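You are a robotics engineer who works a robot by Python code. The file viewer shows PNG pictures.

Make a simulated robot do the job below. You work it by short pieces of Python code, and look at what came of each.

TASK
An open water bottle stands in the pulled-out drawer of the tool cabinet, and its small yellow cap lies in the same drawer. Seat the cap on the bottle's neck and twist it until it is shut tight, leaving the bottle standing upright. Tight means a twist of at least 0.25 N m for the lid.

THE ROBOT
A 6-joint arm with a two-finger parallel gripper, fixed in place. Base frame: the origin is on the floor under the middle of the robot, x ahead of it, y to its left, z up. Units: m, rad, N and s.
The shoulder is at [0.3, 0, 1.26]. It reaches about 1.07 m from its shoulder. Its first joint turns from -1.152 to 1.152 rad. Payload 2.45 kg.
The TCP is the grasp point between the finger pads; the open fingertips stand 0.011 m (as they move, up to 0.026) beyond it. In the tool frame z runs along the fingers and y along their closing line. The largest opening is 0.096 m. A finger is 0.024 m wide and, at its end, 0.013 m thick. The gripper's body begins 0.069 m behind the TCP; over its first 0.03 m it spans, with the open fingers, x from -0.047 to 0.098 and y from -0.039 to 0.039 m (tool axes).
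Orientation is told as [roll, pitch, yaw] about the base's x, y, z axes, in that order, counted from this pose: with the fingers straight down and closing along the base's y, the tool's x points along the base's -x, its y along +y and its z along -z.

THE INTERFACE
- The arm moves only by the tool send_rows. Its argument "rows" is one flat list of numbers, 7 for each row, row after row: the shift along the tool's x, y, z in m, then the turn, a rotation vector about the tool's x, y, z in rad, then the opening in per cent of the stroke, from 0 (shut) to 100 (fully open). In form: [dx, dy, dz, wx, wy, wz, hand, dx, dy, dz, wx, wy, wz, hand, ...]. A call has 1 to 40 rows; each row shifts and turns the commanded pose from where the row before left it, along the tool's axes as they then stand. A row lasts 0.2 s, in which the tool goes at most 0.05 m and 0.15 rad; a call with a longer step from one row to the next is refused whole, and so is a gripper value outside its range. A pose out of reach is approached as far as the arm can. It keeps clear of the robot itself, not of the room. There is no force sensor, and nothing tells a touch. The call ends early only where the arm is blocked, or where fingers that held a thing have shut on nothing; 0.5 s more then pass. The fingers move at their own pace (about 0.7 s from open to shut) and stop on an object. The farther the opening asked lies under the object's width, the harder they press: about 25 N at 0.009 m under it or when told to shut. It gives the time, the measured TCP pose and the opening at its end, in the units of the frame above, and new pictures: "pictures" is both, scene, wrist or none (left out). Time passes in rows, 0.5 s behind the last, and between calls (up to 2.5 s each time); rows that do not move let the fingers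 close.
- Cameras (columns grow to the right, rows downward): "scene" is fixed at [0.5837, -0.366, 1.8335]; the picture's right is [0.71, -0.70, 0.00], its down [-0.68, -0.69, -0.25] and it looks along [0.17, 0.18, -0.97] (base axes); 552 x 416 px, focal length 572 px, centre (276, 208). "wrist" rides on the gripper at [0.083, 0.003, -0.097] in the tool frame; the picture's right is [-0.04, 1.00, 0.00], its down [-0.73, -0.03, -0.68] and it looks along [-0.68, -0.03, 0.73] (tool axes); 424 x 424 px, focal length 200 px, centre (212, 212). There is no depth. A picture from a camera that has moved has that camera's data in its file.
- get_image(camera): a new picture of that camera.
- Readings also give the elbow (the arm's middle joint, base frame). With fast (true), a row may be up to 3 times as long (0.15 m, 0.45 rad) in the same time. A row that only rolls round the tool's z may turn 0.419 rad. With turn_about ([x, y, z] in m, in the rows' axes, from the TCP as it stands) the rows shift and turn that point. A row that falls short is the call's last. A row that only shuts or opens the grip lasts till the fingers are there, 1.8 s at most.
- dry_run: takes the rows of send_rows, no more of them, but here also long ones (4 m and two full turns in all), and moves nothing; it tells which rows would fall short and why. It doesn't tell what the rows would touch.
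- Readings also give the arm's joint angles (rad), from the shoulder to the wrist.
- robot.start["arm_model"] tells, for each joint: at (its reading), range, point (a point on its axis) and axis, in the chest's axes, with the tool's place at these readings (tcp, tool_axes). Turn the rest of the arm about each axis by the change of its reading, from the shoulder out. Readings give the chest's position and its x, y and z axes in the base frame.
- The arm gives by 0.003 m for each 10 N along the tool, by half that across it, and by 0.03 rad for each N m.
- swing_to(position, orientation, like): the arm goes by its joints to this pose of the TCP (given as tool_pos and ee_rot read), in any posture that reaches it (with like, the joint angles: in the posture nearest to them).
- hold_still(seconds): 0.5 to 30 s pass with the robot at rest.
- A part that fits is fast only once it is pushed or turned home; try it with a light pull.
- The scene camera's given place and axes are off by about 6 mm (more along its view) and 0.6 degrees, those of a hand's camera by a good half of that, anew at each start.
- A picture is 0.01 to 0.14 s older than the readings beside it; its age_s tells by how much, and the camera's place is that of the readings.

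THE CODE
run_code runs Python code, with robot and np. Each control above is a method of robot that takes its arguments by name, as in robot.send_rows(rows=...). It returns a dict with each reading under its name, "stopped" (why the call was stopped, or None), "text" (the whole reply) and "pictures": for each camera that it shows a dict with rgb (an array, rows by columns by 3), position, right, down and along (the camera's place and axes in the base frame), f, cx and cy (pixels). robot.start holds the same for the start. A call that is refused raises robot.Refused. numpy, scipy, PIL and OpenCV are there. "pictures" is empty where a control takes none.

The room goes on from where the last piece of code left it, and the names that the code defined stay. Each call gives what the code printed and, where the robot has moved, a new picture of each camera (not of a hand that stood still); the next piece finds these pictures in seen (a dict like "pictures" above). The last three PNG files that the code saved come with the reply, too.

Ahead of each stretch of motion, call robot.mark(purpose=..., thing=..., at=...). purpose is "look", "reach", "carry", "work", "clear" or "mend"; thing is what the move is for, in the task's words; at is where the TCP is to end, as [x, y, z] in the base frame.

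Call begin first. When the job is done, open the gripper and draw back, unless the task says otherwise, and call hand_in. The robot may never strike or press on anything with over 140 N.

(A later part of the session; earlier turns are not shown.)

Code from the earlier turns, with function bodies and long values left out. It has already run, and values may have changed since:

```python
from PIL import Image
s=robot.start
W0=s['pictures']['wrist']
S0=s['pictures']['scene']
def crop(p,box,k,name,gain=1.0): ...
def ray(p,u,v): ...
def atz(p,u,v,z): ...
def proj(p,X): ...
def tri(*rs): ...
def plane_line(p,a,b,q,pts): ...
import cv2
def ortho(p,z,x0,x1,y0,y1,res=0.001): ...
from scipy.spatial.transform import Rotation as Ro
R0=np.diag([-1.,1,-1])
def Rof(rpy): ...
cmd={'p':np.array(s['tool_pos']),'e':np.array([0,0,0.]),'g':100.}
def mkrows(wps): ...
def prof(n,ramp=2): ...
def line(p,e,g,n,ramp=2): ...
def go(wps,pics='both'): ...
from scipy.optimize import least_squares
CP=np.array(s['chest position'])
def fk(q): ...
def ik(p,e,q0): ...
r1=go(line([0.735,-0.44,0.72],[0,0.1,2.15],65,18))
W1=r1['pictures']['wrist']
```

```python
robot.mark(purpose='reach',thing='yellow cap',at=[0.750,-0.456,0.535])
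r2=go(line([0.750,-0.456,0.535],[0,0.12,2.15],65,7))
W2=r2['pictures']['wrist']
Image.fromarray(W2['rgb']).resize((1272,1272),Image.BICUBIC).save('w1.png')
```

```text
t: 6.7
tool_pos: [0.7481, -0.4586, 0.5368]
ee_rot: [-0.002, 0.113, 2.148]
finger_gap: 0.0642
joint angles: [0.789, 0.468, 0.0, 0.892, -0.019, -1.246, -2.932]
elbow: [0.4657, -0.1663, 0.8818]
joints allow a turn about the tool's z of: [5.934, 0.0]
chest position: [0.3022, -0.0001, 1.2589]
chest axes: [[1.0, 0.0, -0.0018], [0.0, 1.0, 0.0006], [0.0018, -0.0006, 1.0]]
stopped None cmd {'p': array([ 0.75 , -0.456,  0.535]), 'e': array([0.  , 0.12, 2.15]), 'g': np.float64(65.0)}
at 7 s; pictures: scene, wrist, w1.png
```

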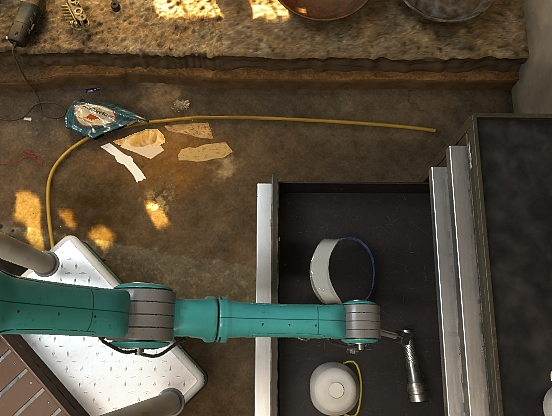

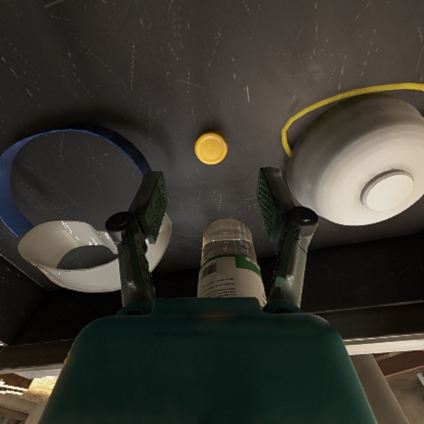

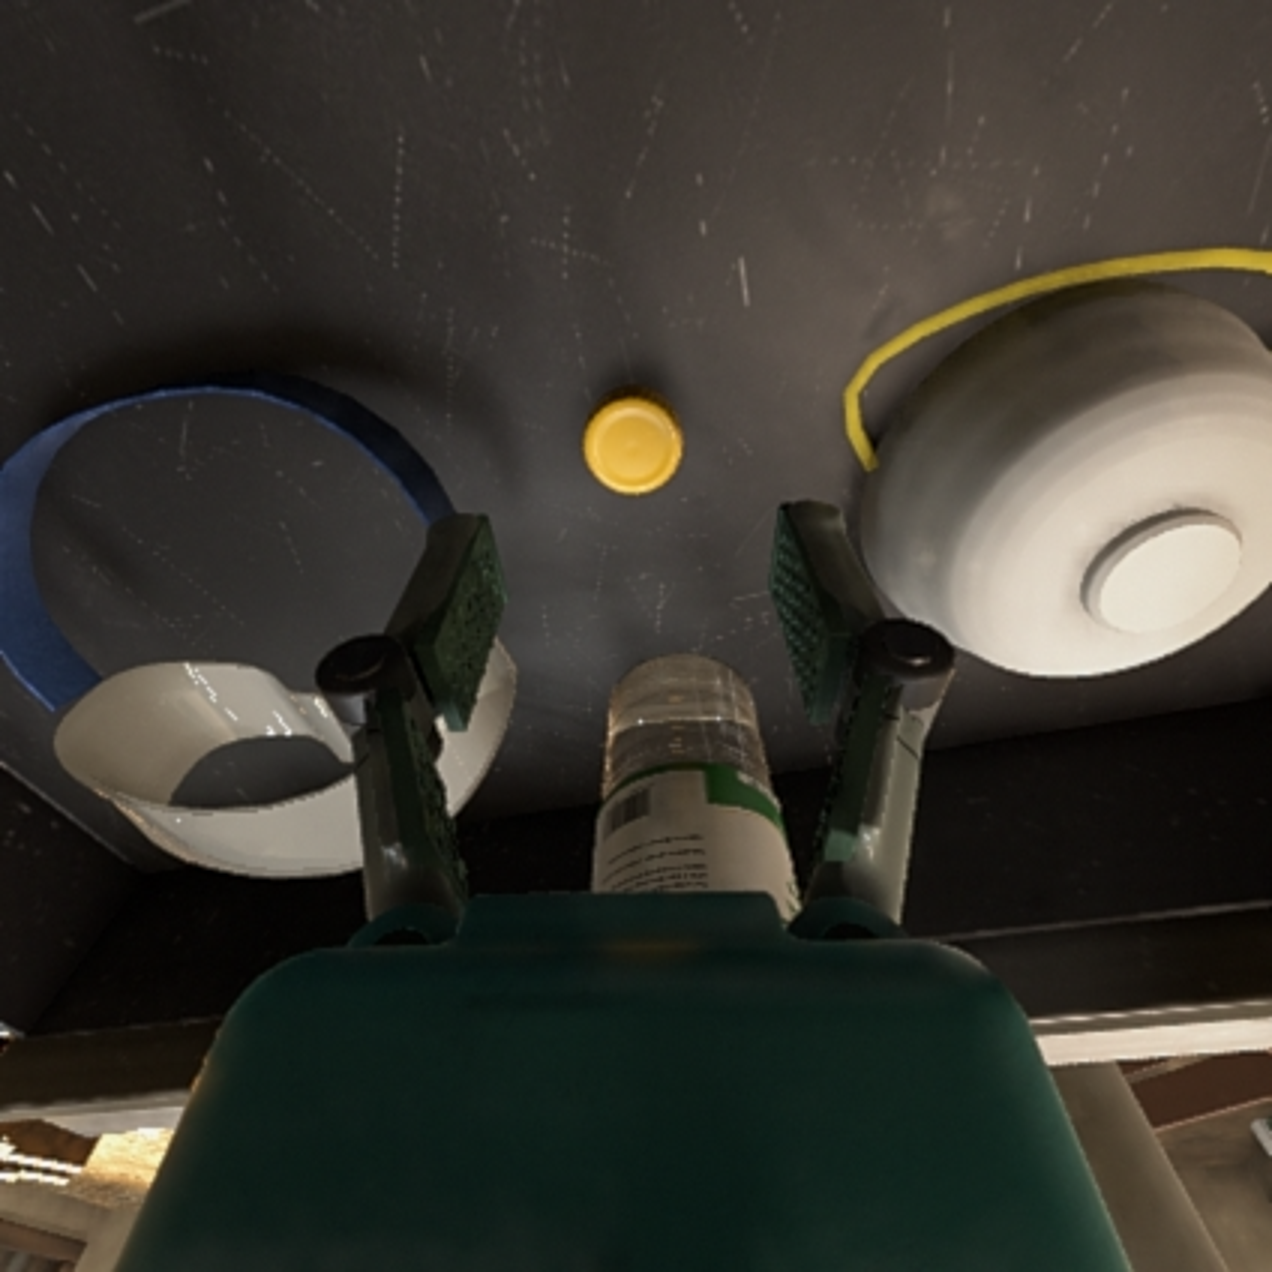

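```python
from scipy.ndimage import gaussian_filter, map_coordinates
crop(W2,(180,118,240,178),14,'b.png',1.5)
def hp(a):
    g=a.astype(np.float32).mean(-1);return np.clip(gaussian_filter(g,2)-gaussian_filter(g,8),-3,5)
res=0.0005
def matches(A,B,z,box=(0.62,0.92,-0.62,-0.33),win=24,sr=20,thr=0.6):
    a=ortho(A,z,*box,res);b=ortho(B,z,*box,res);ha,hb=hp(a),hp(b);out=[]
    for i in range(win+sr,a.shape[0]-win-sr,24):
        for j in range(win+sr,a.shape[1]-win-sr,24):
            pa=a[i-win-10:i+win+10,j-win-10:j+win+10].astype(float).mean(-1);pb=b[i-win-10:i+win+10,j-win-10:j+win+10].astype(float).mean(-1)
            if np.ptp(gaussian_filter(pa,4))>22 or np.ptp(gaussian_filter(pb,4))>35 or pa.min()<10 or pb.min()<10: continue
            m=cv2.matchTemplate(hb[i-win-sr:i+win+sr,j-win-sr:j+win+sr],ha[i-win:i+win,j-win:j+win],cv2.TM_CCOEFF_NORMED)
            _,mx,_,(u,v)=cv2.minMaxLoc(m)
            if mx>thr and 0<u<2*sr and 0<v<2*sr:
                du=.5*(m[v,u-1]-m[v,u+1])/(m[v,u-1]-2*mx+m[v,u+1]);dv=.5*(m[v-1,u]-m[v+1,u])/(m[v-1,u]-2*mx+m[v+1,u])
                X=np.array([box[0]+j*res,box[3]-i*res,z]);Y=X+np.array([u+du-sr,-(v+dv-sr),0])*res
                out.append((proj(A,X),proj(B,Y),mx))
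    return out,a,b
M12,a,b=matches(W1,W2,0.437)
Image.fromarray(np.clip(np.hstack([a,b])*2.0,0,255).astype(np.uint8)).save('o.png')
for u,v,m in M12:
    X,e=tri(ray(W1,*u),ray(W2,*v));print(X.round(4),round(e[0],4),round(m,2))
```

```text
[ 0.7267 -0.3545  0.4433] 0.0 0.77
[ 0.8331 -0.3542  0.4427] 0.0 0.77
[ 0.8448 -0.3542  0.4427] 0.0001 0.75
[ 0.8565 -0.3539  0.4422] 0.0004 0.62
[ 0.7267 -0.3665  0.4438] 0.0002 0.6
[ 0.833  -0.3664  0.4435] 0.0 0.78
[ 0.8448 -0.366   0.4426] 0.0001 0.8
[ 0.8567 -0.3657  0.442 ] 0.0002 0.77
[ 0.8682 -0.3664  0.4438] 0.0001 0.69
[ 0.8803 -0.3661  0.4428] 0.0001 0.81
[ 0.8923 -0.3659  0.4423] 0.0 0.81
[ 0.8331 -0.3782  0.4437] 0.0002 0.72
[ 0.8447 -0.3779  0.4429] 0.0001 0.78
[ 0.8565 -0.3778  0.4426] 0.0003 0.77
[ 0.8681 -0.3783  0.4442] 0.0001 0.75
[ 0.727  -0.3901  0.4442] 0.0002 0.65
[ 0.7388 -0.3899  0.4437] 0.0002 0.65
[ 0.8209 -0.3906  0.4455] 0.0 0.68
[ 0.8327 -0.39    0.4439] 0.0003 0.85
[ 0.8443 -0.39    0.444 ] 0.0004 0.85
[ 0.856  -0.39    0.4441] 0.0005 0.79
[ 0.715  -0.4015  0.443 ] 0.0002 0.82
[ 0.7269 -0.4017  0.4436] 0.0001 0.8
[ 0.7387 -0.4019  0.4443] 0.0001 0.82
[ 0.7501 -0.4023  0.4449] 0.0004 0.71
[ 0.7033 -0.4133  0.443 ] 0.0002 0.85
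[ 0.715  -0.4132  0.4426] 0.0002 0.84
[ 0.7268 -0.4133  0.4427] 0.0001 0.83
[ 0.7387 -0.4137  0.4442] 0.0 0.8
[ 0.7505 -0.4139  0.4448] 0.0001 0.79
[ 0.7621 -0.4138  0.4445] 0.0001 0.68
[ 0.6918 -0.4257  0.4453] 0.0001 0.83
[ 0.7034 -0.4251  0.4433] 0.0003 0.81
[ 0.7151 -0.425   0.4426] 0.0003 0.83
[ 0.7268 -0.4251  0.4428] 0.0001 0.81
[ 0.7387 -0.4255  0.4443] 0.0001 0.71
[ 0.7506 -0.4255  0.4445] 0.0002 0.79
[ 0.7623 -0.4255  0.4443] 0.0001 0.76
[ 0.7033 -0.437   0.4433] 0.0002 0.65
[ 0.7154 -0.4371  0.4444] 0.0003 0.63
[ 0.7977 -0.4375  0.4451] 0.0003 0.8
[ 0.8921 -0.437   0.443 ] 0.0 0.66
[ 0.7153 -0.4491  0.4451] 0.0001 0.71
[ 0.7853 -0.4494  0.4457] 0.0004 0.69
[ 0.7977 -0.4494  0.4464] 0.0003 0.68
[ 0.8092 -0.4492  0.445 ] 0.0 0.81
[ 0.8446 -0.4487  0.4429] 0.0003 0.67
[ 0.868  -0.449   0.4444] 0.0002 0.72
[ 0.88   -0.4487  0.4435] 0.0003 0.82
[ 0.892  -0.4486  0.4427] 0.0004 0.79
[ 0.7155 -0.4607  0.4451] 0.0004 0.65
[ 0.7975 -0.4611  0.4464] 0.0001 0.71
[ 0.8091 -0.4611  0.4462] 0.0 0.83
[ 0.8207 -0.461   0.4461] 0.0002 0.85
[ 0.8324 -0.461   0.4459] 0.0002 0.77
[ 0.8446 -0.4607  0.4438] 0.0002 0.68
[ 0.8563 -0.4609  0.4448] 0.0 0.62
[ 0.8676 -0.461   0.4462] 0.0002 0.76
[ 0.8798 -0.4606  0.4441] 0.0004 0.84
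[ 0.8919 -0.4604  0.443 ] 0.0004 0.84
[ 0.7152 -0.4723  0.4439] 0.0003 0.72
[ 0.7975 -0.4729  0.447 ] 0.0001 0.73
[ 0.809  -0.4729  0.4474] 0.0 0.81
[ 0.8205 -0.4729  0.4476] 0.0001 0.85
[ 0.8322 -0.4727  0.4469] 0.0003 0.87
[ 0.8442 -0.4726  0.4454] 0.0003 0.86
[ 0.8561 -0.4725  0.4447] 0.0003 0.77
[ 0.868  -0.4724  0.4441] 0.0003 0.81
[ 0.8799 -0.4723  0.4434] 0.0004 0.85
[ 0.8919 -0.4721  0.443 ] 0.0005 0.81
[ 0.7152 -0.4841  0.4439] 0.0004 0.79
[ 0.7858 -0.4845  0.4464] 0.0001 0.73
[ 0.7975 -0.4845  0.4466] 0.0001 0.68
[ 0.8091 -0.4846  0.4468] 0.0 0.67
[ 0.8206 -0.4845  0.4465] 0.0002 0.77
[ 0.8323 -0.4844  0.4469] 0.0002 0.89
[ 0.8441 -0.4843  0.4458] 0.0003 0.88
[ 0.8559 -0.4843  0.4455] 0.0003 0.8
[ 0.8681 -0.484   0.4434] 0.0004 0.84
[ 0.7267 -0.496   0.4421] 0.0002 0.65
[ 0.7858 -0.4962  0.4488] 0.0002 0.79
[ 0.7972 -0.4964  0.4509] 0.0001 0.84
[ 0.8086 -0.4963  0.4506] 0.0001 0.87
[ 0.8203 -0.4962  0.4487] 0.0003 0.89
[ 0.8322 -0.4961  0.4471] 0.0003 0.86
[ 0.8441 -0.496   0.4457] 0.0004 0.85
[ 0.7268 -0.5078  0.4432] 0.0002 0.65
[ 0.739  -0.5076  0.4468] 0.0004 0.9
[ 0.7507 -0.5077  0.446 ] 0.0003 0.9
[ 0.7623 -0.5078  0.4443] 0.0002 0.84
[ 0.7742 -0.5077  0.4494] 0.0003 0.62
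[ 0.7857 -0.5078  0.4529] 0.0003 0.84
[ 0.7969 -0.5079  0.4559] 0.0001 0.86
[ 0.8082 -0.5079  0.4542] 0.0002 0.91
[ 0.8201 -0.5077  0.4496] 0.0003 0.92
[ 0.8321 -0.5077  0.4473] 0.0004 0.89
[ 0.7389 -0.5192  0.446 ] 0.0006 0.92
[ 0.7507 -0.5193  0.4459] 0.0004 0.93
[ 0.7623 -0.5195  0.4443] 0.0003 0.94
[ 0.7741 -0.5194  0.4474] 0.0002 0.9
[ 0.7857 -0.5194  0.4504] 0.0002 0.86
[ 0.7966 -0.5192  0.4587] 0.0 0.89
[ 0.8076 -0.5191  0.4601] 0.0002 0.92
[ 0.7267 -0.5314  0.443 ] 0.0003 0.8
[ 0.7382 -0.5314  0.4385] 0.0005 0.82
[ 0.7504 -0.5311  0.4436] 0.0005 0.9
[ 0.7622 -0.5312  0.4439] 0.0004 0.94
[ 0.774  -0.5311  0.4454] 0.0004 0.93
[ 0.7858 -0.5311  0.4452] 0.0004 0.92
[ 0.7266 -0.5432  0.4421] 0.0003 0.8
[ 0.7383 -0.5432  0.4413] 0.0004 0.77
[ 0.7502 -0.5432  0.4417] 0.0004 0.77
[ 0.762  -0.5434  0.4382] 0.0005 0.79
[ 0.7147 -0.555   0.4424] 0.0003 0.69
[ 0.7265 -0.5552  0.4414] 0.0003 0.72
[ 0.7383 -0.5552  0.4413] 0.0003 0.79
[ 0.7502 -0.5551  0.4416] 0.0003 0.78
[ 0.7147 -0.5668  0.4426] 0.0003 0.74
[ 0.7264 -0.5671  0.4411] 0.0002 0.78
[ 0.7031 -0.5787  0.4434] 0.0001 0.86
[ 0.6789 -0.591   0.4411] 0.0001 0.82
[ 0.6909 -0.5908  0.4418] 0.0002 0.84
at 7 s; pictures: b.png, o.png
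```

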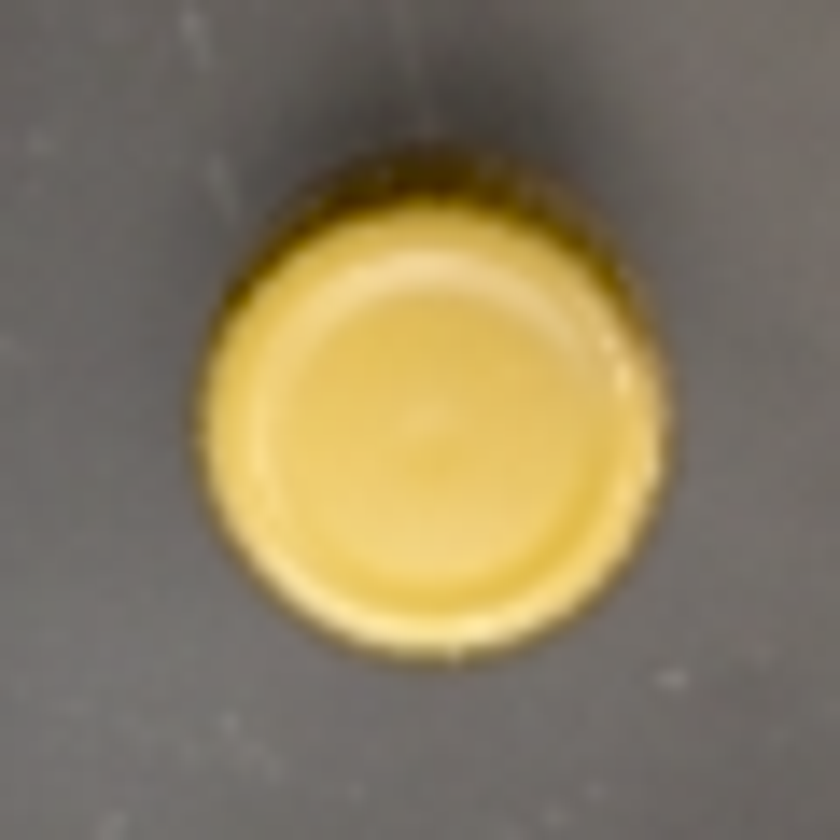

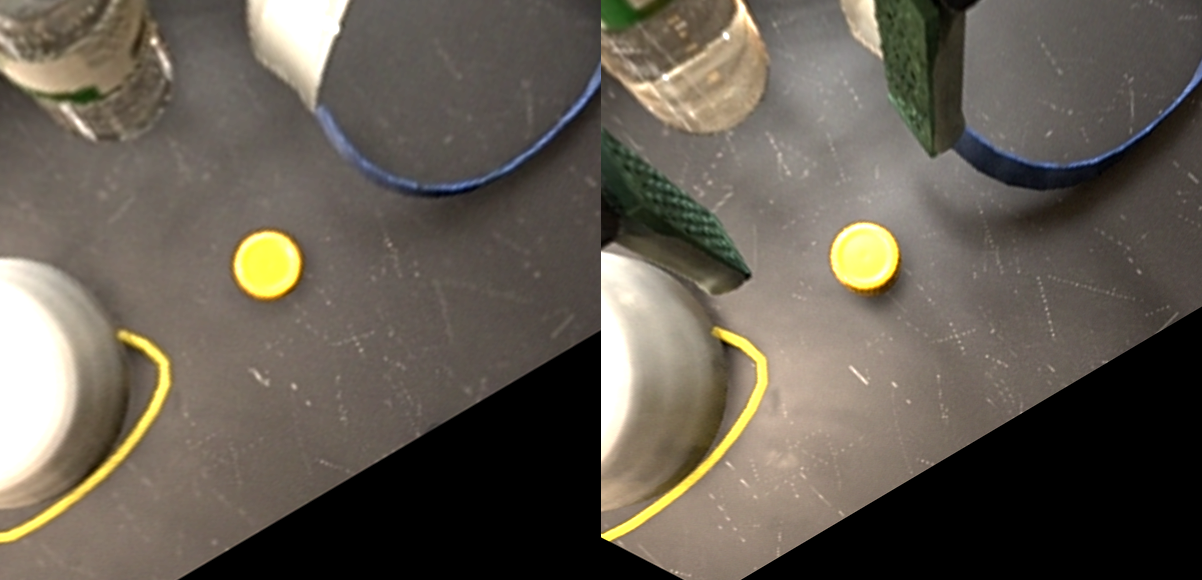

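```python
print('cap',tri(ray(W1,210,95.2),ray(W2,180+433/14,118+430/14)))
for z in (0.455,0.458): 
    print(atz(W2,180+433/14,118+430/14,z),np.linalg.norm(atz(W2,180+200/14,118+430/14,z)-atz(W2,180+668/14,118+430/14,z)))
print('near bottom',atz(W2,180+430/14,118+147/14,0.4435),'near top',atz(W2,180+430/14,118+198/14,0.456),'far top',atz(W2,180+436/14,118+660/14,0.456))
crop(W2,(125,155,305,255),8,'a.png',2.0);crop(W0,(90,160,340,270),6,'b.png',1.5)
def toolcam(p,r):
    R=Rof(r['ee_rot']);q=dict(p);q['position']=R.T@(p['position']-np.array(r['tool_pos']))
    for k in('right','down','along'):q[k]=R.T@p[k]
    return q
for p,r in((W0,s),(W1,r1),(W2,r2)): print({k:v.round(4) for k,v in toolcam(p,r).items() if k in('position','right','down','along')})
```

```text
cap (array([ 0.75475727, -0.46437315,  0.45571053]), [np.float64(0.00037588099369119583), np.float64(0.00037588099369112313)])
[ 0.75496117 -0.46396241  0.455     ] 0.03137531937643134
[ 0.75544759 -0.46485739  0.458     ] 0.030870622550000792
near bottom [ 0.76299498 -0.47689772  0.4435    ] near top [ 0.7628337  -0.47694274  0.456     ] far top [ 0.74668802 -0.45038992  0.456     ]
{'position': array([ 0.083 ,  0.0023, -0.0974]), 'right': array([-0.0392,  0.9992,  0.0015]), 'down': array([-0.7327, -0.0277, -0.6799]), 'along': array([-0.6794, -0.0278,  0.7333])}
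{'position': array([ 0.0847,  0.0033, -0.0982]), 'right': array([-0.0403,  0.9991,  0.0024]), 'down': array([-0.7343, -0.028 , -0.6783]), 'along': array([-0.6777, -0.0292,  0.7348])}
{'position': array([ 0.0827,  0.002 , -0.096 ]), 'right': array([-0.0412,  0.9992,  0.0011]), 'down': array([-0.7337, -0.0295, -0.6789]), 'along': array([-0.6783, -0.0288,  0.7343])}
at 7 s; pictures: a.png, b.png
```

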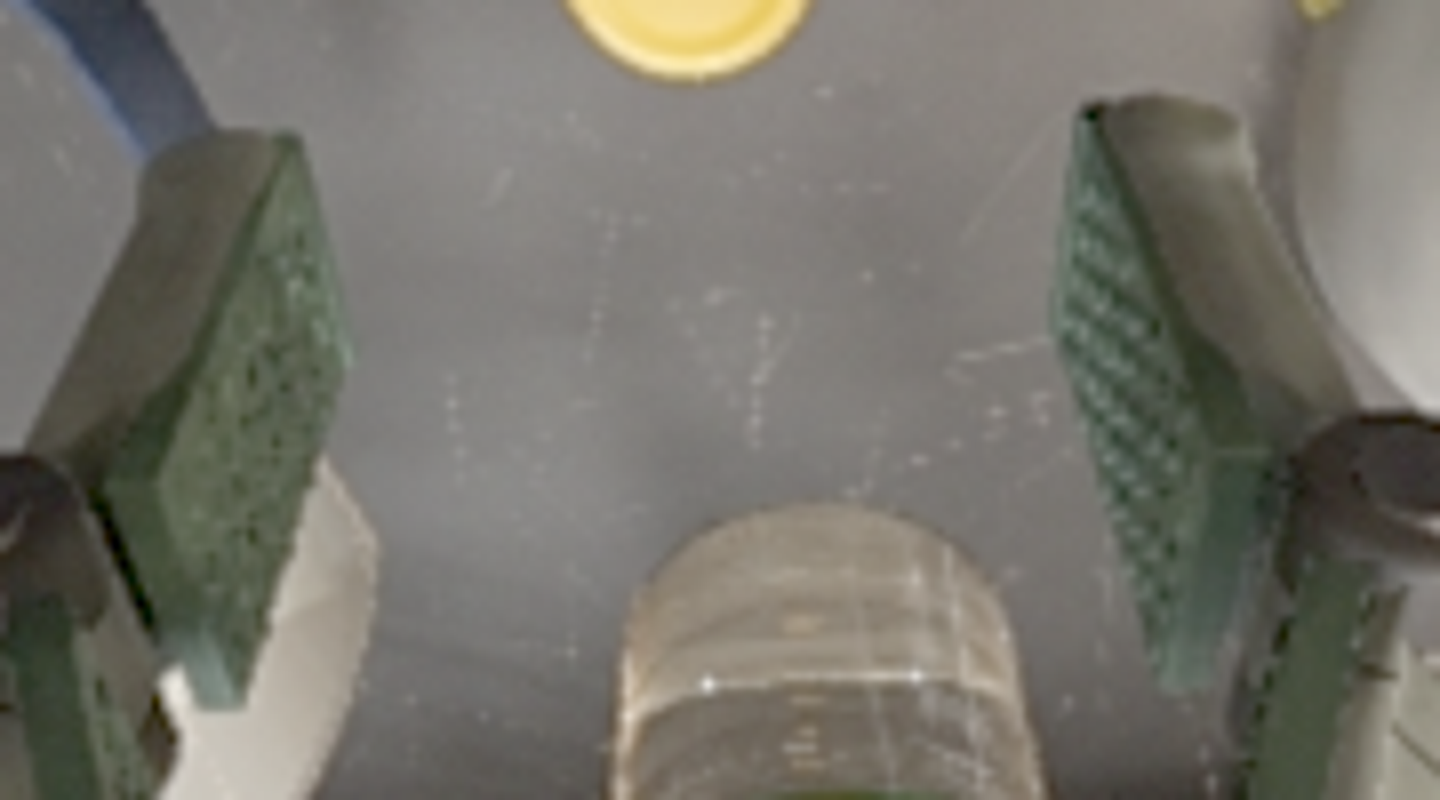

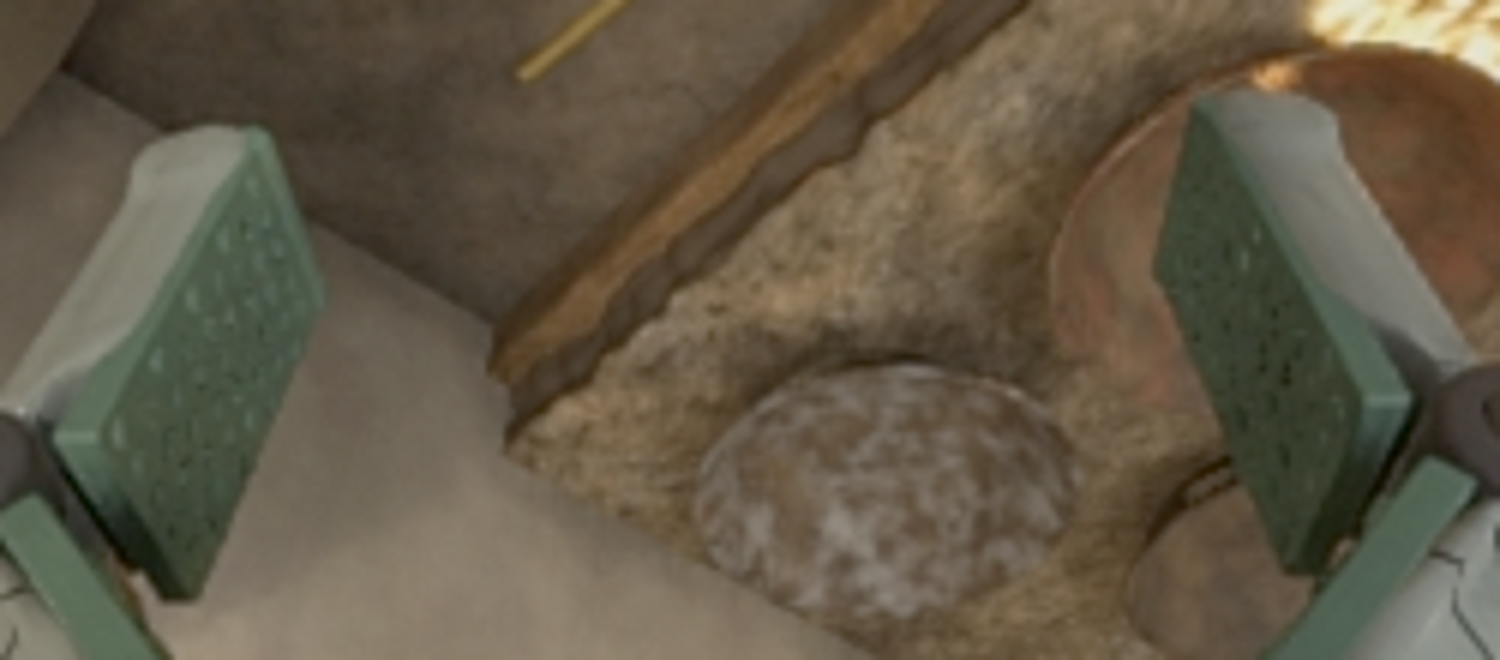

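```python
TC=toolcam(W0,s)
for k in('position','right','down','along'): TC[k]=np.mean([toolcam(p,r)[k] for p,r in((W0,s),(W1,r1),(W2,r2))],0)
def pair(L,Rr,gap):
    o,d1=ray(TC,*L);_,d2=ray(TC,*Rr)
    t=np.linalg.lstsq(np.stack([-d1,d2],1),np.array([0,gap,0]),rcond=None)[0]
    return (o+(d1*t[0]+d2*t[1])/2).round(4),(d2*t[1]-d1*t[0]).round(4)
for o,k,gap,Ls,Rs in(((125,155),8,0.0642,[(302,135),(353,362),(158,482),(243,705)],[(1076,108),(1050,335),(1210,452),(1160,688)]),((90,160),6,0.096,[(268,130),(326,300),(98,438),(197,598)],[(1193,100),(1154,272),(1365,402),(1286,572)])):
    for L,Rr in zip(Ls,Rs): print(gap,pair(np.array(o)+np.array(L)/k,np.array(o)+np.array(Rr)/k,gap))
for r in (r1,r2):
    P,R=fk(r['joint angles']);print(P+np.array(r['chest position'])-CP,Ro.from_matrix(R@R0.T).as_euler('xyz'))
```

```text
0.0642 (array([ 0.0138, -0.0013,  0.019 ]), array([0.    , 0.0642, 0.    ]))
0.0642 (array([-0.0092, -0.0011,  0.0176]), array([0.0004, 0.0642, 0.0003]))
0.0642 (array([ 0.0168, -0.0013, -0.026 ]), array([0.    , 0.0642, 0.    ]))
0.0642 (array([-0.0049, -0.001 , -0.0264]), array([-0.0002,  0.0642, -0.0003]))
0.096 (array([ 0.014 , -0.0011,  0.0081]), array([-0.0001,  0.096 , -0.    ]))
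0.096 (array([-0.0087, -0.0009,  0.0069]), array([0.0003, 0.096 , 0.0003]))
0.096 (array([ 0.0158, -0.0011, -0.036 ]), array([0.0002, 0.096 , 0.0002]))
0.096 (array([-0.006 , -0.001 , -0.0359]), array([0.0001, 0.096 , 0.0001]))
[ 0.73295403 -0.44197308  0.72411629] [-0.00373892  0.09934443  2.14747465]
[ 0.74779055 -0.45735447  0.53825195] [-0.00563913  0.11536854  2.1476782 ]
at 7 s; pictures: none, as the robot has not moved
```

```python
OFF=np.array([0.0035,-0.001,-0.003])
robot.mark(purpose='reach',thing='yellow cap',at=[0.752,-0.459,0.469])
r3=go(line([0.7528,-0.458,0.469],[0,0.10,2.15],50,5))
W3=r3['pictures']['wrist']
crop(W3,(135,135,295,255),8,'a.png',1.6)
```

```text
t: 8.2
tool_pos: [0.7527, -0.4589, 0.4706]
ee_rot: [0.002, 0.094, 2.147]
finger_gap: 0.0488
joint angles: [0.785, 0.668, 0.0, 0.347, -0.026, -0.92, -2.918]
elbow: [0.5194, -0.2197, 0.9375]
joints allow a turn about the tool's z of: [5.934, 0.0]
chest position: [0.3023, -0.0002, 1.2589]
chest axes: [[1.0, 0.0, -0.0018], [0.0, 1.0, 0.0006], [0.0018, -0.0006, 1.0]]
stopped None cmd {'p': array([ 0.7528, -0.458 ,  0.469 ]), 'e': array([0.  , 0.1 , 2.15]), 'g': np.float64(50.0)}
at 8 s; pictures: scene, wrist, a.png
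```

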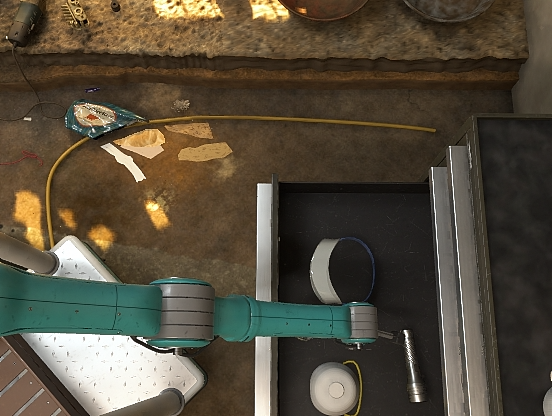

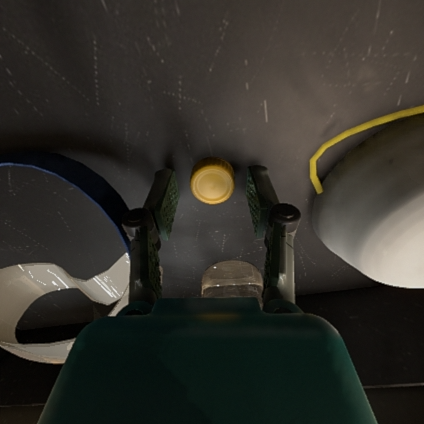

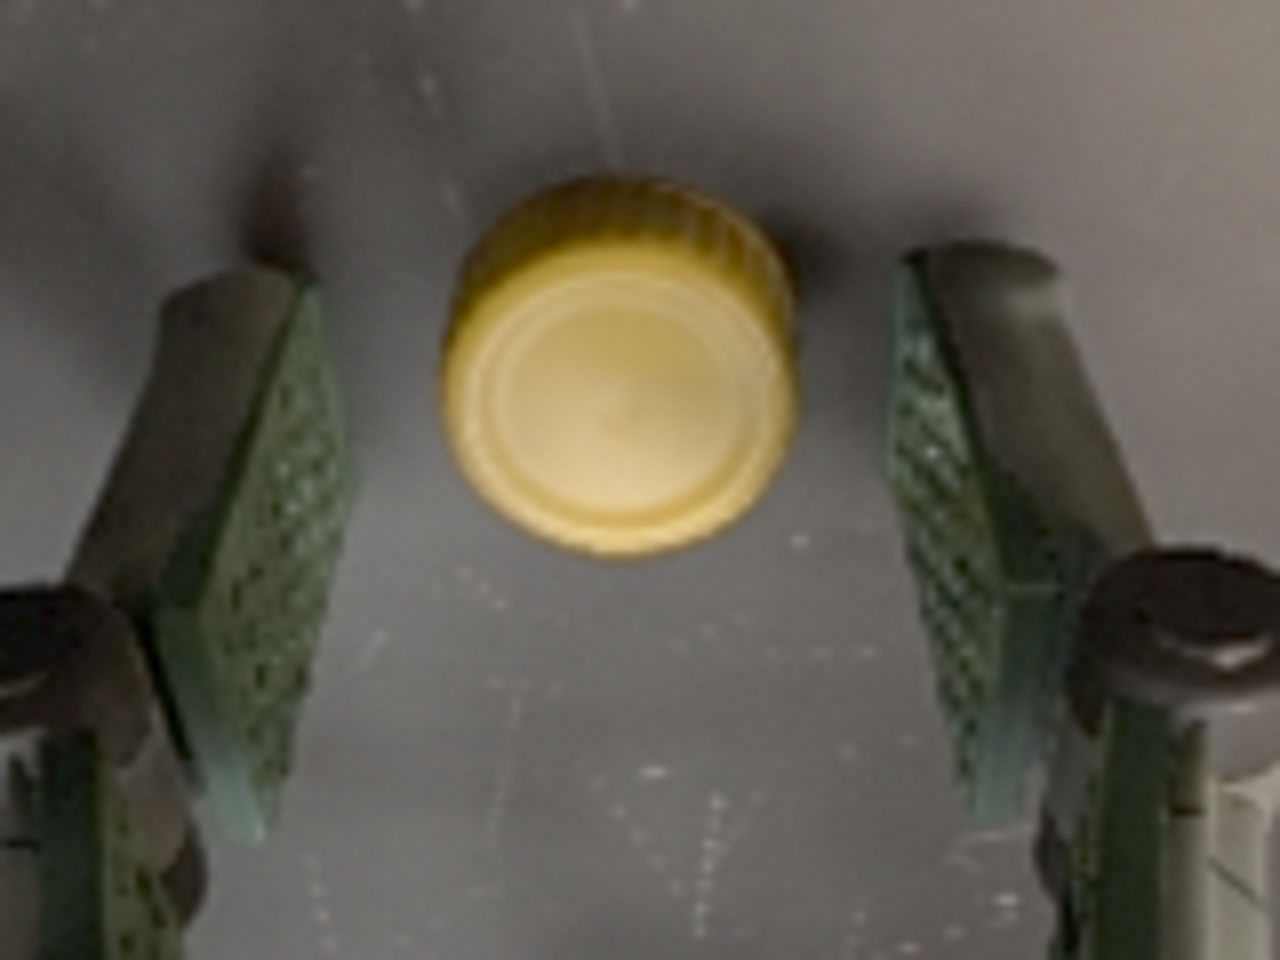

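```python
M23,a,b=matches(W2,W3,0.4435)
zs=np.array([tri(ray(W2,*u),ray(W3,*v))[0] for u,v,m in M23]);print(len(zs),np.percentile(zs[:,2],[25,50,75]))
M13,a,b=matches(W1,W3,0.4435)
zs=np.array([tri(ray(W1,*u),ray(W3,*v))[0] for u,v,m in M13]);print(len(zs),np.percentile(zs[:,2],[25,50,75]))
def camR(p): return np.stack([p['right'],p['down'],p['along']],1)
def totool(p,X): return TC['position']+camR(TC)@camR(p).T@(np.array(X)-p['position'])
def toolpose(p):
    R=camR(p)@camR(TC).T;return p['position']-R@TC['position'],R
print(toolpose(W3)[0],toolpose(W2)[0],toolpose(W1)[0])
o=np.array([135,135])
for L,Rr in zip([(318,285),(357,490),(197,608),(265,838)],[(898,262),(887,465),(1003,588),(975,822)]): print(pair(o+np.array(L)/8,o+np.array(Rr)/8,0.0488))
for z in (0.455,0.457):
    X=atz(W3,*(o+np.array([621,408])/8),z);print(X,totool(W3,X),np.linalg.norm(atz(W3,*(o+np.array([441,390])/8),z-.001)-atz(W3,*(o+np.array([799,385])/8),z-.001)))
X=atz(W3,*(o+np.array([615,174])/8),0.4435);print(X,totool(W3,X))
```

```text
53 [0.44106995 0.44165515 0.44290123]
61 [0.44243044 0.44316637 0.44401319]
[ 0.75128847 -0.45918739  0.46951774] [ 0.74823706 -0.45781305  0.53550332] [ 0.73451497 -0.44308346  0.72301205]
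(array([ 0.0133, -0.0013,  0.0211]), array([0.0002, 0.0488, 0.0001]))
(array([-0.0071, -0.0009,  0.0195]), array([0.0006, 0.0488, 0.0005]))
(array([ 0.0186, -0.0014, -0.0254]), array([-0.0001,  0.0488, -0.0001]))
(array([-0.0019, -0.0009, -0.0265]), array([-0.0001,  0.0488, -0.0001]))
[ 0.75451918 -0.46346853  0.455     ] [ 0.00390464 -0.00047069  0.0149847 ] 0.030494181542389913
[ 0.75510847 -0.46444896  0.457     ] [ 0.00523725 -0.00042063  0.01310564] 0.02998763367623719
[ 0.76319373 -0.47704598  0.4435    ] [ 0.01881823 -0.00040149  0.02799966]
at 8 s; pictures: none, as the robot has not moved
```

```python
p=cmd['p']+[0,0,-0.002]
robot.mark(purpose='reach',thing='yellow cap',at=[float(x) for x in p])
r4=go([(p,cmd['e'],0),(p,cmd['e'],0),(p,cmd['e'],0)])
W4=r4['pictures']['wrist']
crop(W4,(135,135,295,255),8,'a.png',1.6)
```

```text
t: 9.2
tool_pos: [0.7534, -0.458, 0.47]
ee_rot: [-0.002, 0.103, 2.146]
finger_gap: 0.0316
joint angles: [0.785, 0.665, 0.0, 0.354, -0.026, -0.916, -2.918]
elbow: [0.5181, -0.2157, 0.9355]
joints allow a turn about the tool's z of: [5.934, 0.0]
chest position: [0.3022, -0.0001, 1.2589]
chest axes: [[1.0, 0.0, -0.0017], [0.0, 1.0, 0.0005], [0.0017, -0.0005, 1.0]]
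stopped None cmd {'p': array([ 0.7528, -0.458 ,  0.467 ]), 'e': array([0.  , 0.1 , 2.15]), 'g': 0}
at 9 s; pictures: scene, wrist, a.png
```

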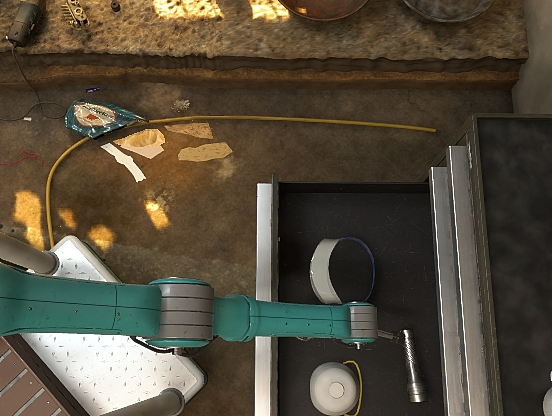

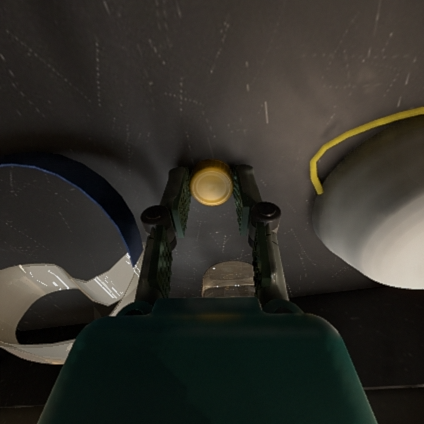

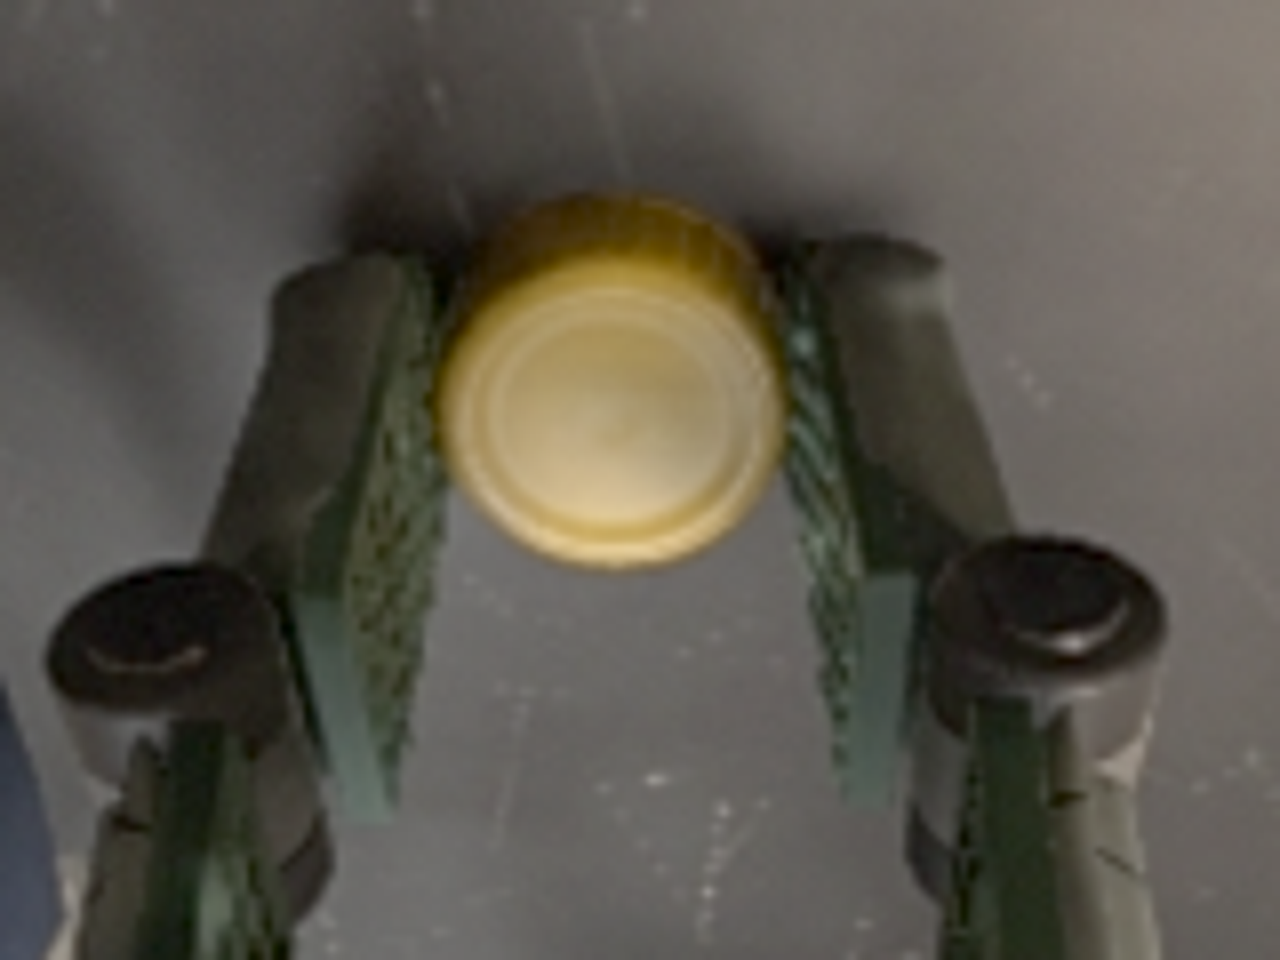

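```python
def bez(P,n,e,g):
    P=[np.array(x,float) for x in P]
    from math import comb
    ts=np.linspace(0,1,400);k=len(P)-1
    C=sum(comb(k,i)*np.outer(ts**i*(1-ts)**(k-i),P[i]) for i in range(k+1))
    L=np.r_[0,np.cumsum(np.linalg.norm(np.diff(C,axis=0),axis=1))];L/=L[-1];e=np.array(e,float)
    return [(np.array([np.interp(t,L,C[:,j]) for j in range(3)]),cmd['e']+(e-cmd['e'])*t,g) for t in prof(n)]
tgt=[0.6764,-0.366,0.715]
wps=bez([cmd['p'],cmd['p']+[0,0,0.2],[0.75,-0.455,0.735],tgt],11,cmd['e'],0)
for w in wps: print(w[0].round(3),round(np.linalg.norm(w[0][:2]-tgt[:2]),3))
robot.mark(purpose='carry',thing='yellow cap',at=tgt)
r5=go(wps)
W5=r5['pictures']['wrist']
crop(W5,(135,85,295,225),8,'a.png',1.4)
```

```text
[ 0.753 -0.458  0.476] 0.12
[ 0.753 -0.458  0.499] 0.12
[ 0.753 -0.458  0.537] 0.119
[ 0.752 -0.457  0.575] 0.118
[ 0.75  -0.455  0.613] 0.116
[ 0.746 -0.451  0.651] 0.11
[ 0.738 -0.441  0.687] 0.097
[ 0.721 -0.419  0.712] 0.069
[ 0.697 -0.391  0.718] 0.032
[ 0.682 -0.373  0.716] 0.009
[ 0.676 -0.366  0.715] 0.0
t: 12.5
tool_pos: [0.6765, -0.3661, 0.7173]
ee_rot: [-0.001, 0.102, 2.147]
finger_gap: 0.0316
joint angles: [0.764, 0.18, 0.0, 1.773, -0.023, -1.854, -2.92]
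elbow: [0.3867, -0.082, 0.8292]
joints allow a turn about the tool's z of: [5.934, 0.0]
chest position: [0.3021, 0.0001, 1.2589]
chest axes: [[1.0, 0.0, -0.0017], [0.0, 1.0, 0.0004], [0.0017, -0.0004, 1.0]]
stopped None cmd {'p': array([ 0.6764, -0.366 ,  0.715 ]), 'e': array([0.  , 0.1 , 2.15]), 'g': 0}
at 13 s; pictures: scene, wrist, a.png
```

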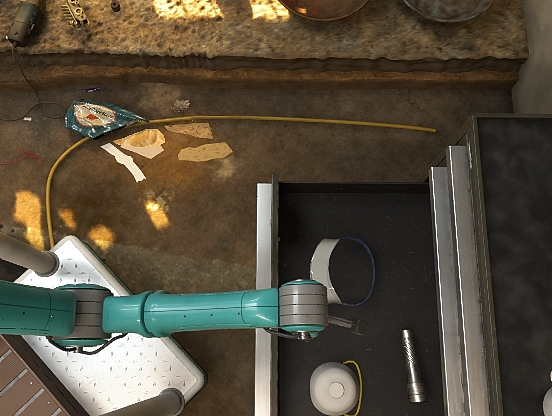

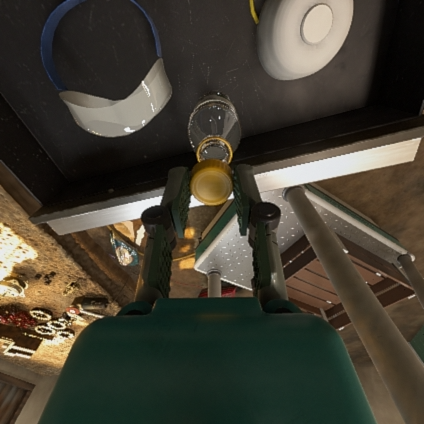

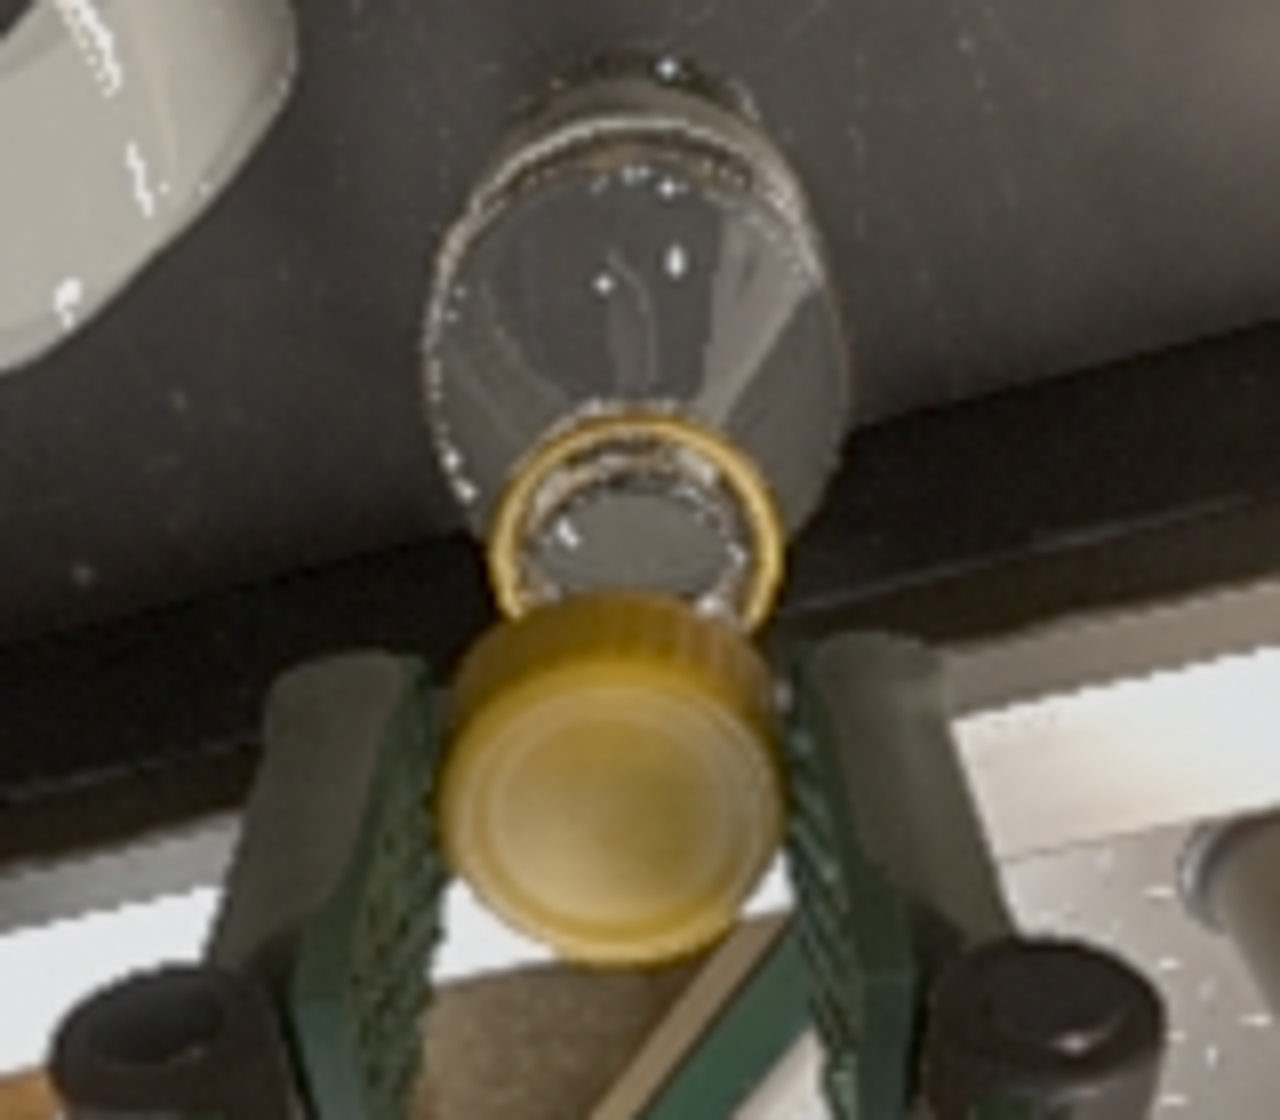

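```python
Ws={1:W1,2:W2,3:W3,4:W4,5:W5}
MM={}
for i,j in((1,2),(1,3),(2,3),(3,4),(2,4),(1,5),(2,5)):
    MM[i,j]=matches(Ws[i],Ws[j],0.443,box=(0.45,1.0,-0.68,-0.12),thr=0.65)[0];print(i,j,len(MM[i,j]))
def pert(p,x):
    q=dict(p);R=Ro.from_rotvec(x[3:]).as_matrix();q['position']=p['position']+x[:3]
    for k in('right','down','along'):q[k]=R@p[k]
    return q
def atzv(p,uv,z):
    d=p['along']+np.outer((uv[:,0]-p['cx'])/p['f'],p['right'])+np.outer((uv[:,1]-p['cy'])/p['f'],p['down'])
    return p['position']+d*((z-p['position'][2])/d[:,2])[:,None]
def BA():
    ks=list(Ws);D={k:(np.array([m[0] for m in v]),np.array([m[1] for m in v])) for k,v in MM.items() if len(v)}
    def cams(x): return {k:pert(pert(Ws[k],np.r_[0,0,0,camR(Ws[k])@x[1:4]]),x[4+6*n:10+6*n]) for n,k in enumerate(ks)}
    def f(x):
        C=cams(x);r=[x[1:4]/0.005,(x[4:].reshape(-1,6)/np.array([.0007]*3+[.002]*3)).ravel()]
        for (i,j),(a,b) in D.items():
            e=(proj(C[j],atzv(C[i],a,x[0]))-b).ravel()/0.3
            r.append(0.5*np.sign(e)*np.sqrt(np.log1p(e*e)))
        return np.concatenate(r)
    x=least_squares(f,np.r_[0.443,np.zeros(3+6*len(ks))],x_scale=0.001).x
    print(x[:4].round(4));print(x[4:].reshape(-1,6).round(4));C=cams(x)
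    for (i,j),(a,b) in D.items(): print(i,j,np.median(np.abs(proj(C[j],atzv(C[i],a,x[0]))-b)).round(2),end='; ')
    return C,x[0]
C,zf=BA()
print()
capX,e=tri(ray(C[1],210,95.2),ray(C[2],180+433/14,118+437/14),ray(C[3],135+621/8,135+408/8));print('cap top',capX,e)
c4=atz(C[4],135+611/8,135+425/8,capX[2]);capT=totool(C[4],c4);print(c4,capT)
ringX,e=tri(ray(C[1],224.1,228),ray(C[5],135+636/8,85+565/8));print('ring',ringX,e)
P,R=toolpose(C[5]);print('cap now',P+R@capT,P)
def overlay(p,box,k,circs,name,gain=1.3):
    a=np.clip(255*(p['rgb']/255.0)**(1/gain),0,255).astype(np.uint8)
    a=np.array(Image.fromarray(a).crop(box).resize(((box[2]-box[0])*k,(box[3]-box[1])*k),Image.BICUBIC))
    t=np.linspace(0,2*np.pi,60)
    for X,rad,col in circs:
        uv=(proj(p,np.array(X)+rad*np.stack([np.cos(t),np.sin(t),0*t],1))-box[:2])*k
        for u in uv: cv2.circle(a,tuple(int(v) for v in u),1,col,-1)
    if name: Image.fromarray(a).save(name)
    return a
cs=[(ringX,0.017,(255,0,0)),(ringX+[0,0,0.014],0.013,(0,255,0))]
Image.fromarray(np.hstack([overlay(C[1],(199,205,249,255),14,cs,None),overlay(C[5],(190,130,240,180),14,cs,None)])).save('a.png')
```

```text
1 2 130
1 3 65
2 3 61
3 4 81
2 4 59
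1 5 125
2 5 52
[ 0.4427 -0.0018 -0.0051  0.    ]
[[ 0.0001  0.0002 -0.0005 -0.0008  0.0004  0.0017]
 [ 0.0002 -0.0003 -0.0001  0.0005 -0.0005 -0.0002]
 [ 0.0002  0.0001 -0.      0.0007 -0.002  -0.    ]
 [ 0.0001  0.0001  0.0002 -0.0002  0.0006 -0.    ]
 [-0.0006 -0.0001  0.0004  0.0004  0.0011 -0.0019]]
1 2 0.15; 1 3 0.17; 2 3 0.1; 3 4 0.15; 2 4 0.12; 1 5 0.12; 2 5 0.1; 
cap top [ 0.75563289 -0.46319954  0.4558475 ] [np.float64(0.00023281839424259967), np.float64(0.00015216330500091284), np.float64(9.231687840690857e-05)]
[ 0.75633103 -0.46146576  0.4558475 ] [ 0.00268253 -0.00135277  0.01425206]
ring [ 0.67667152 -0.36950143  0.64141229] [np.float64(6.452954590200087e-05), np.float64(6.45295459020113e-05)]
cap now [ 0.67926823 -0.36939374  0.70333315] [ 0.67588091 -0.36671823  0.71724349]
at 13 s; pictures: a.png
```

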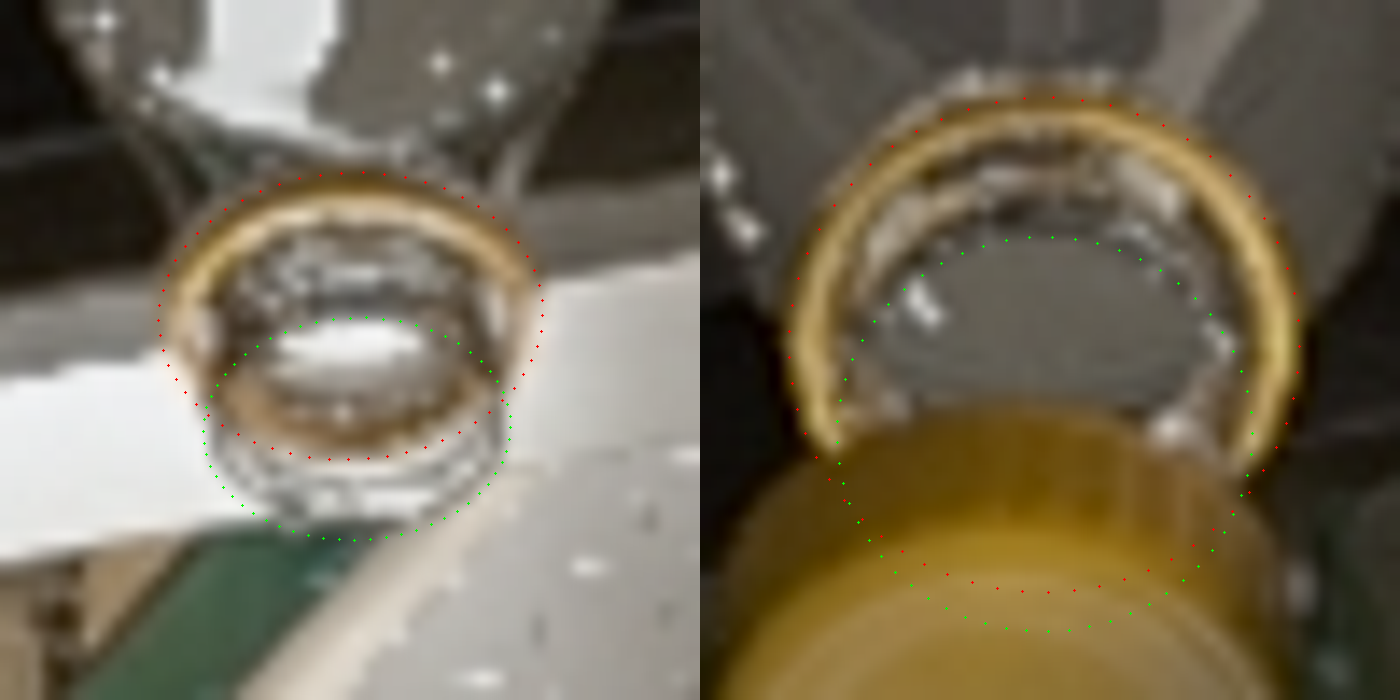

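```python
ringX=np.array([0.6765,-0.3692,0.6405])
tgt=cmd['p']+[-0.0027,0.0002,-0.034]
robot.mark(purpose='carry',thing='yellow cap',at=[float(x) for x in tgt])
r6=go(line(tgt,cmd['e'],0,4),'wrist')
W6=Ws[6]=r6['pictures']['wrist']
for i,j in((5,6),(1,6),(2,6)): MM[i,j]=matches(Ws[i],Ws[j],0.443,box=(0.45,1.0,-0.68,-0.12),thr=0.65)[0]
C,zf=BA();print()
print('ring',tri(ray(C[1],224.1,227.5),ray(C[5],135+636/8,85+565/8)))
ringX=tri(ray(C[1],224.1,227.5),ray(C[5],135+636/8,85+565/8))[0]
P,R=toolpose(C[6]);cn=P+R@capT;print('cap now',cn,P)
_=overlay(C[6],(177,140,247,215),14,[(ringX,0.017,(255,0,0)),(cn-[0,0,.0131],0.0158,(0,0,255)),(cn-[0,0,.001],0.0155,(0,255,255))],'a.png')
```

```text
t: 13.6
tool_pos: [0.6719, -0.3682, 0.6834]
ee_rot: [-0.001, 0.103, 2.148]
finger_gap: 0.0316
joint angles: [0.77, 0.159, 0.0, 1.716, -0.023, -1.773, -2.923]
elbow: [0.3773, -0.0771, 0.8287]
joints allow a turn about the tool's z of: [5.934, 0.0]
chest position: [0.3021, 0.0002, 1.2589]
chest axes: [[1.0, 0.0, -0.0017], [0.0, 1.0, 0.0003], [0.0017, -0.0003, 1.0]]
stopped None cmd {'p': array([ 0.6737, -0.3658,  0.681 ]), 'e': array([0.  , 0.1 , 2.15]), 'g': np.float64(0.0)}
[ 4.428e-01 -1.400e-03 -5.600e-03  1.000e-04]
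[[ 0.0001  0.0003 -0.0008 -0.0011  0.0005  0.0019]
 [ 0.0002 -0.0002 -0.0002  0.0004 -0.0005 -0.    ]
 [ 0.0003  0.0001 -0.      0.0006 -0.0019  0.0002]
 [ 0.0001  0.      0.0002 -0.0003  0.0006  0.0002]
 [-0.0006 -0.0001  0.0001  0.0001  0.0012 -0.0018]
 [-0.     -0.0001  0.0007  0.0008 -0.0004 -0.0009]]
1 2 0.15; 1 3 0.17; 2 3 0.1; 3 4 0.15; 2 4 0.12; 1 5 0.12; 2 5 0.1; 5 6 0.09; 1 6 0.16; 2 6 0.1; 
ring (array([ 0.67642642, -0.36903857,  0.63953506]), [np.float64(0.00010815645660419326), np.float64(0.0001081564566041777)])
cap now [ 0.67630454 -0.36984815  0.669595  ] [ 0.67290258 -0.36715464  0.68349879]
at 14 s; pictures: scene, wrist, a.png
```

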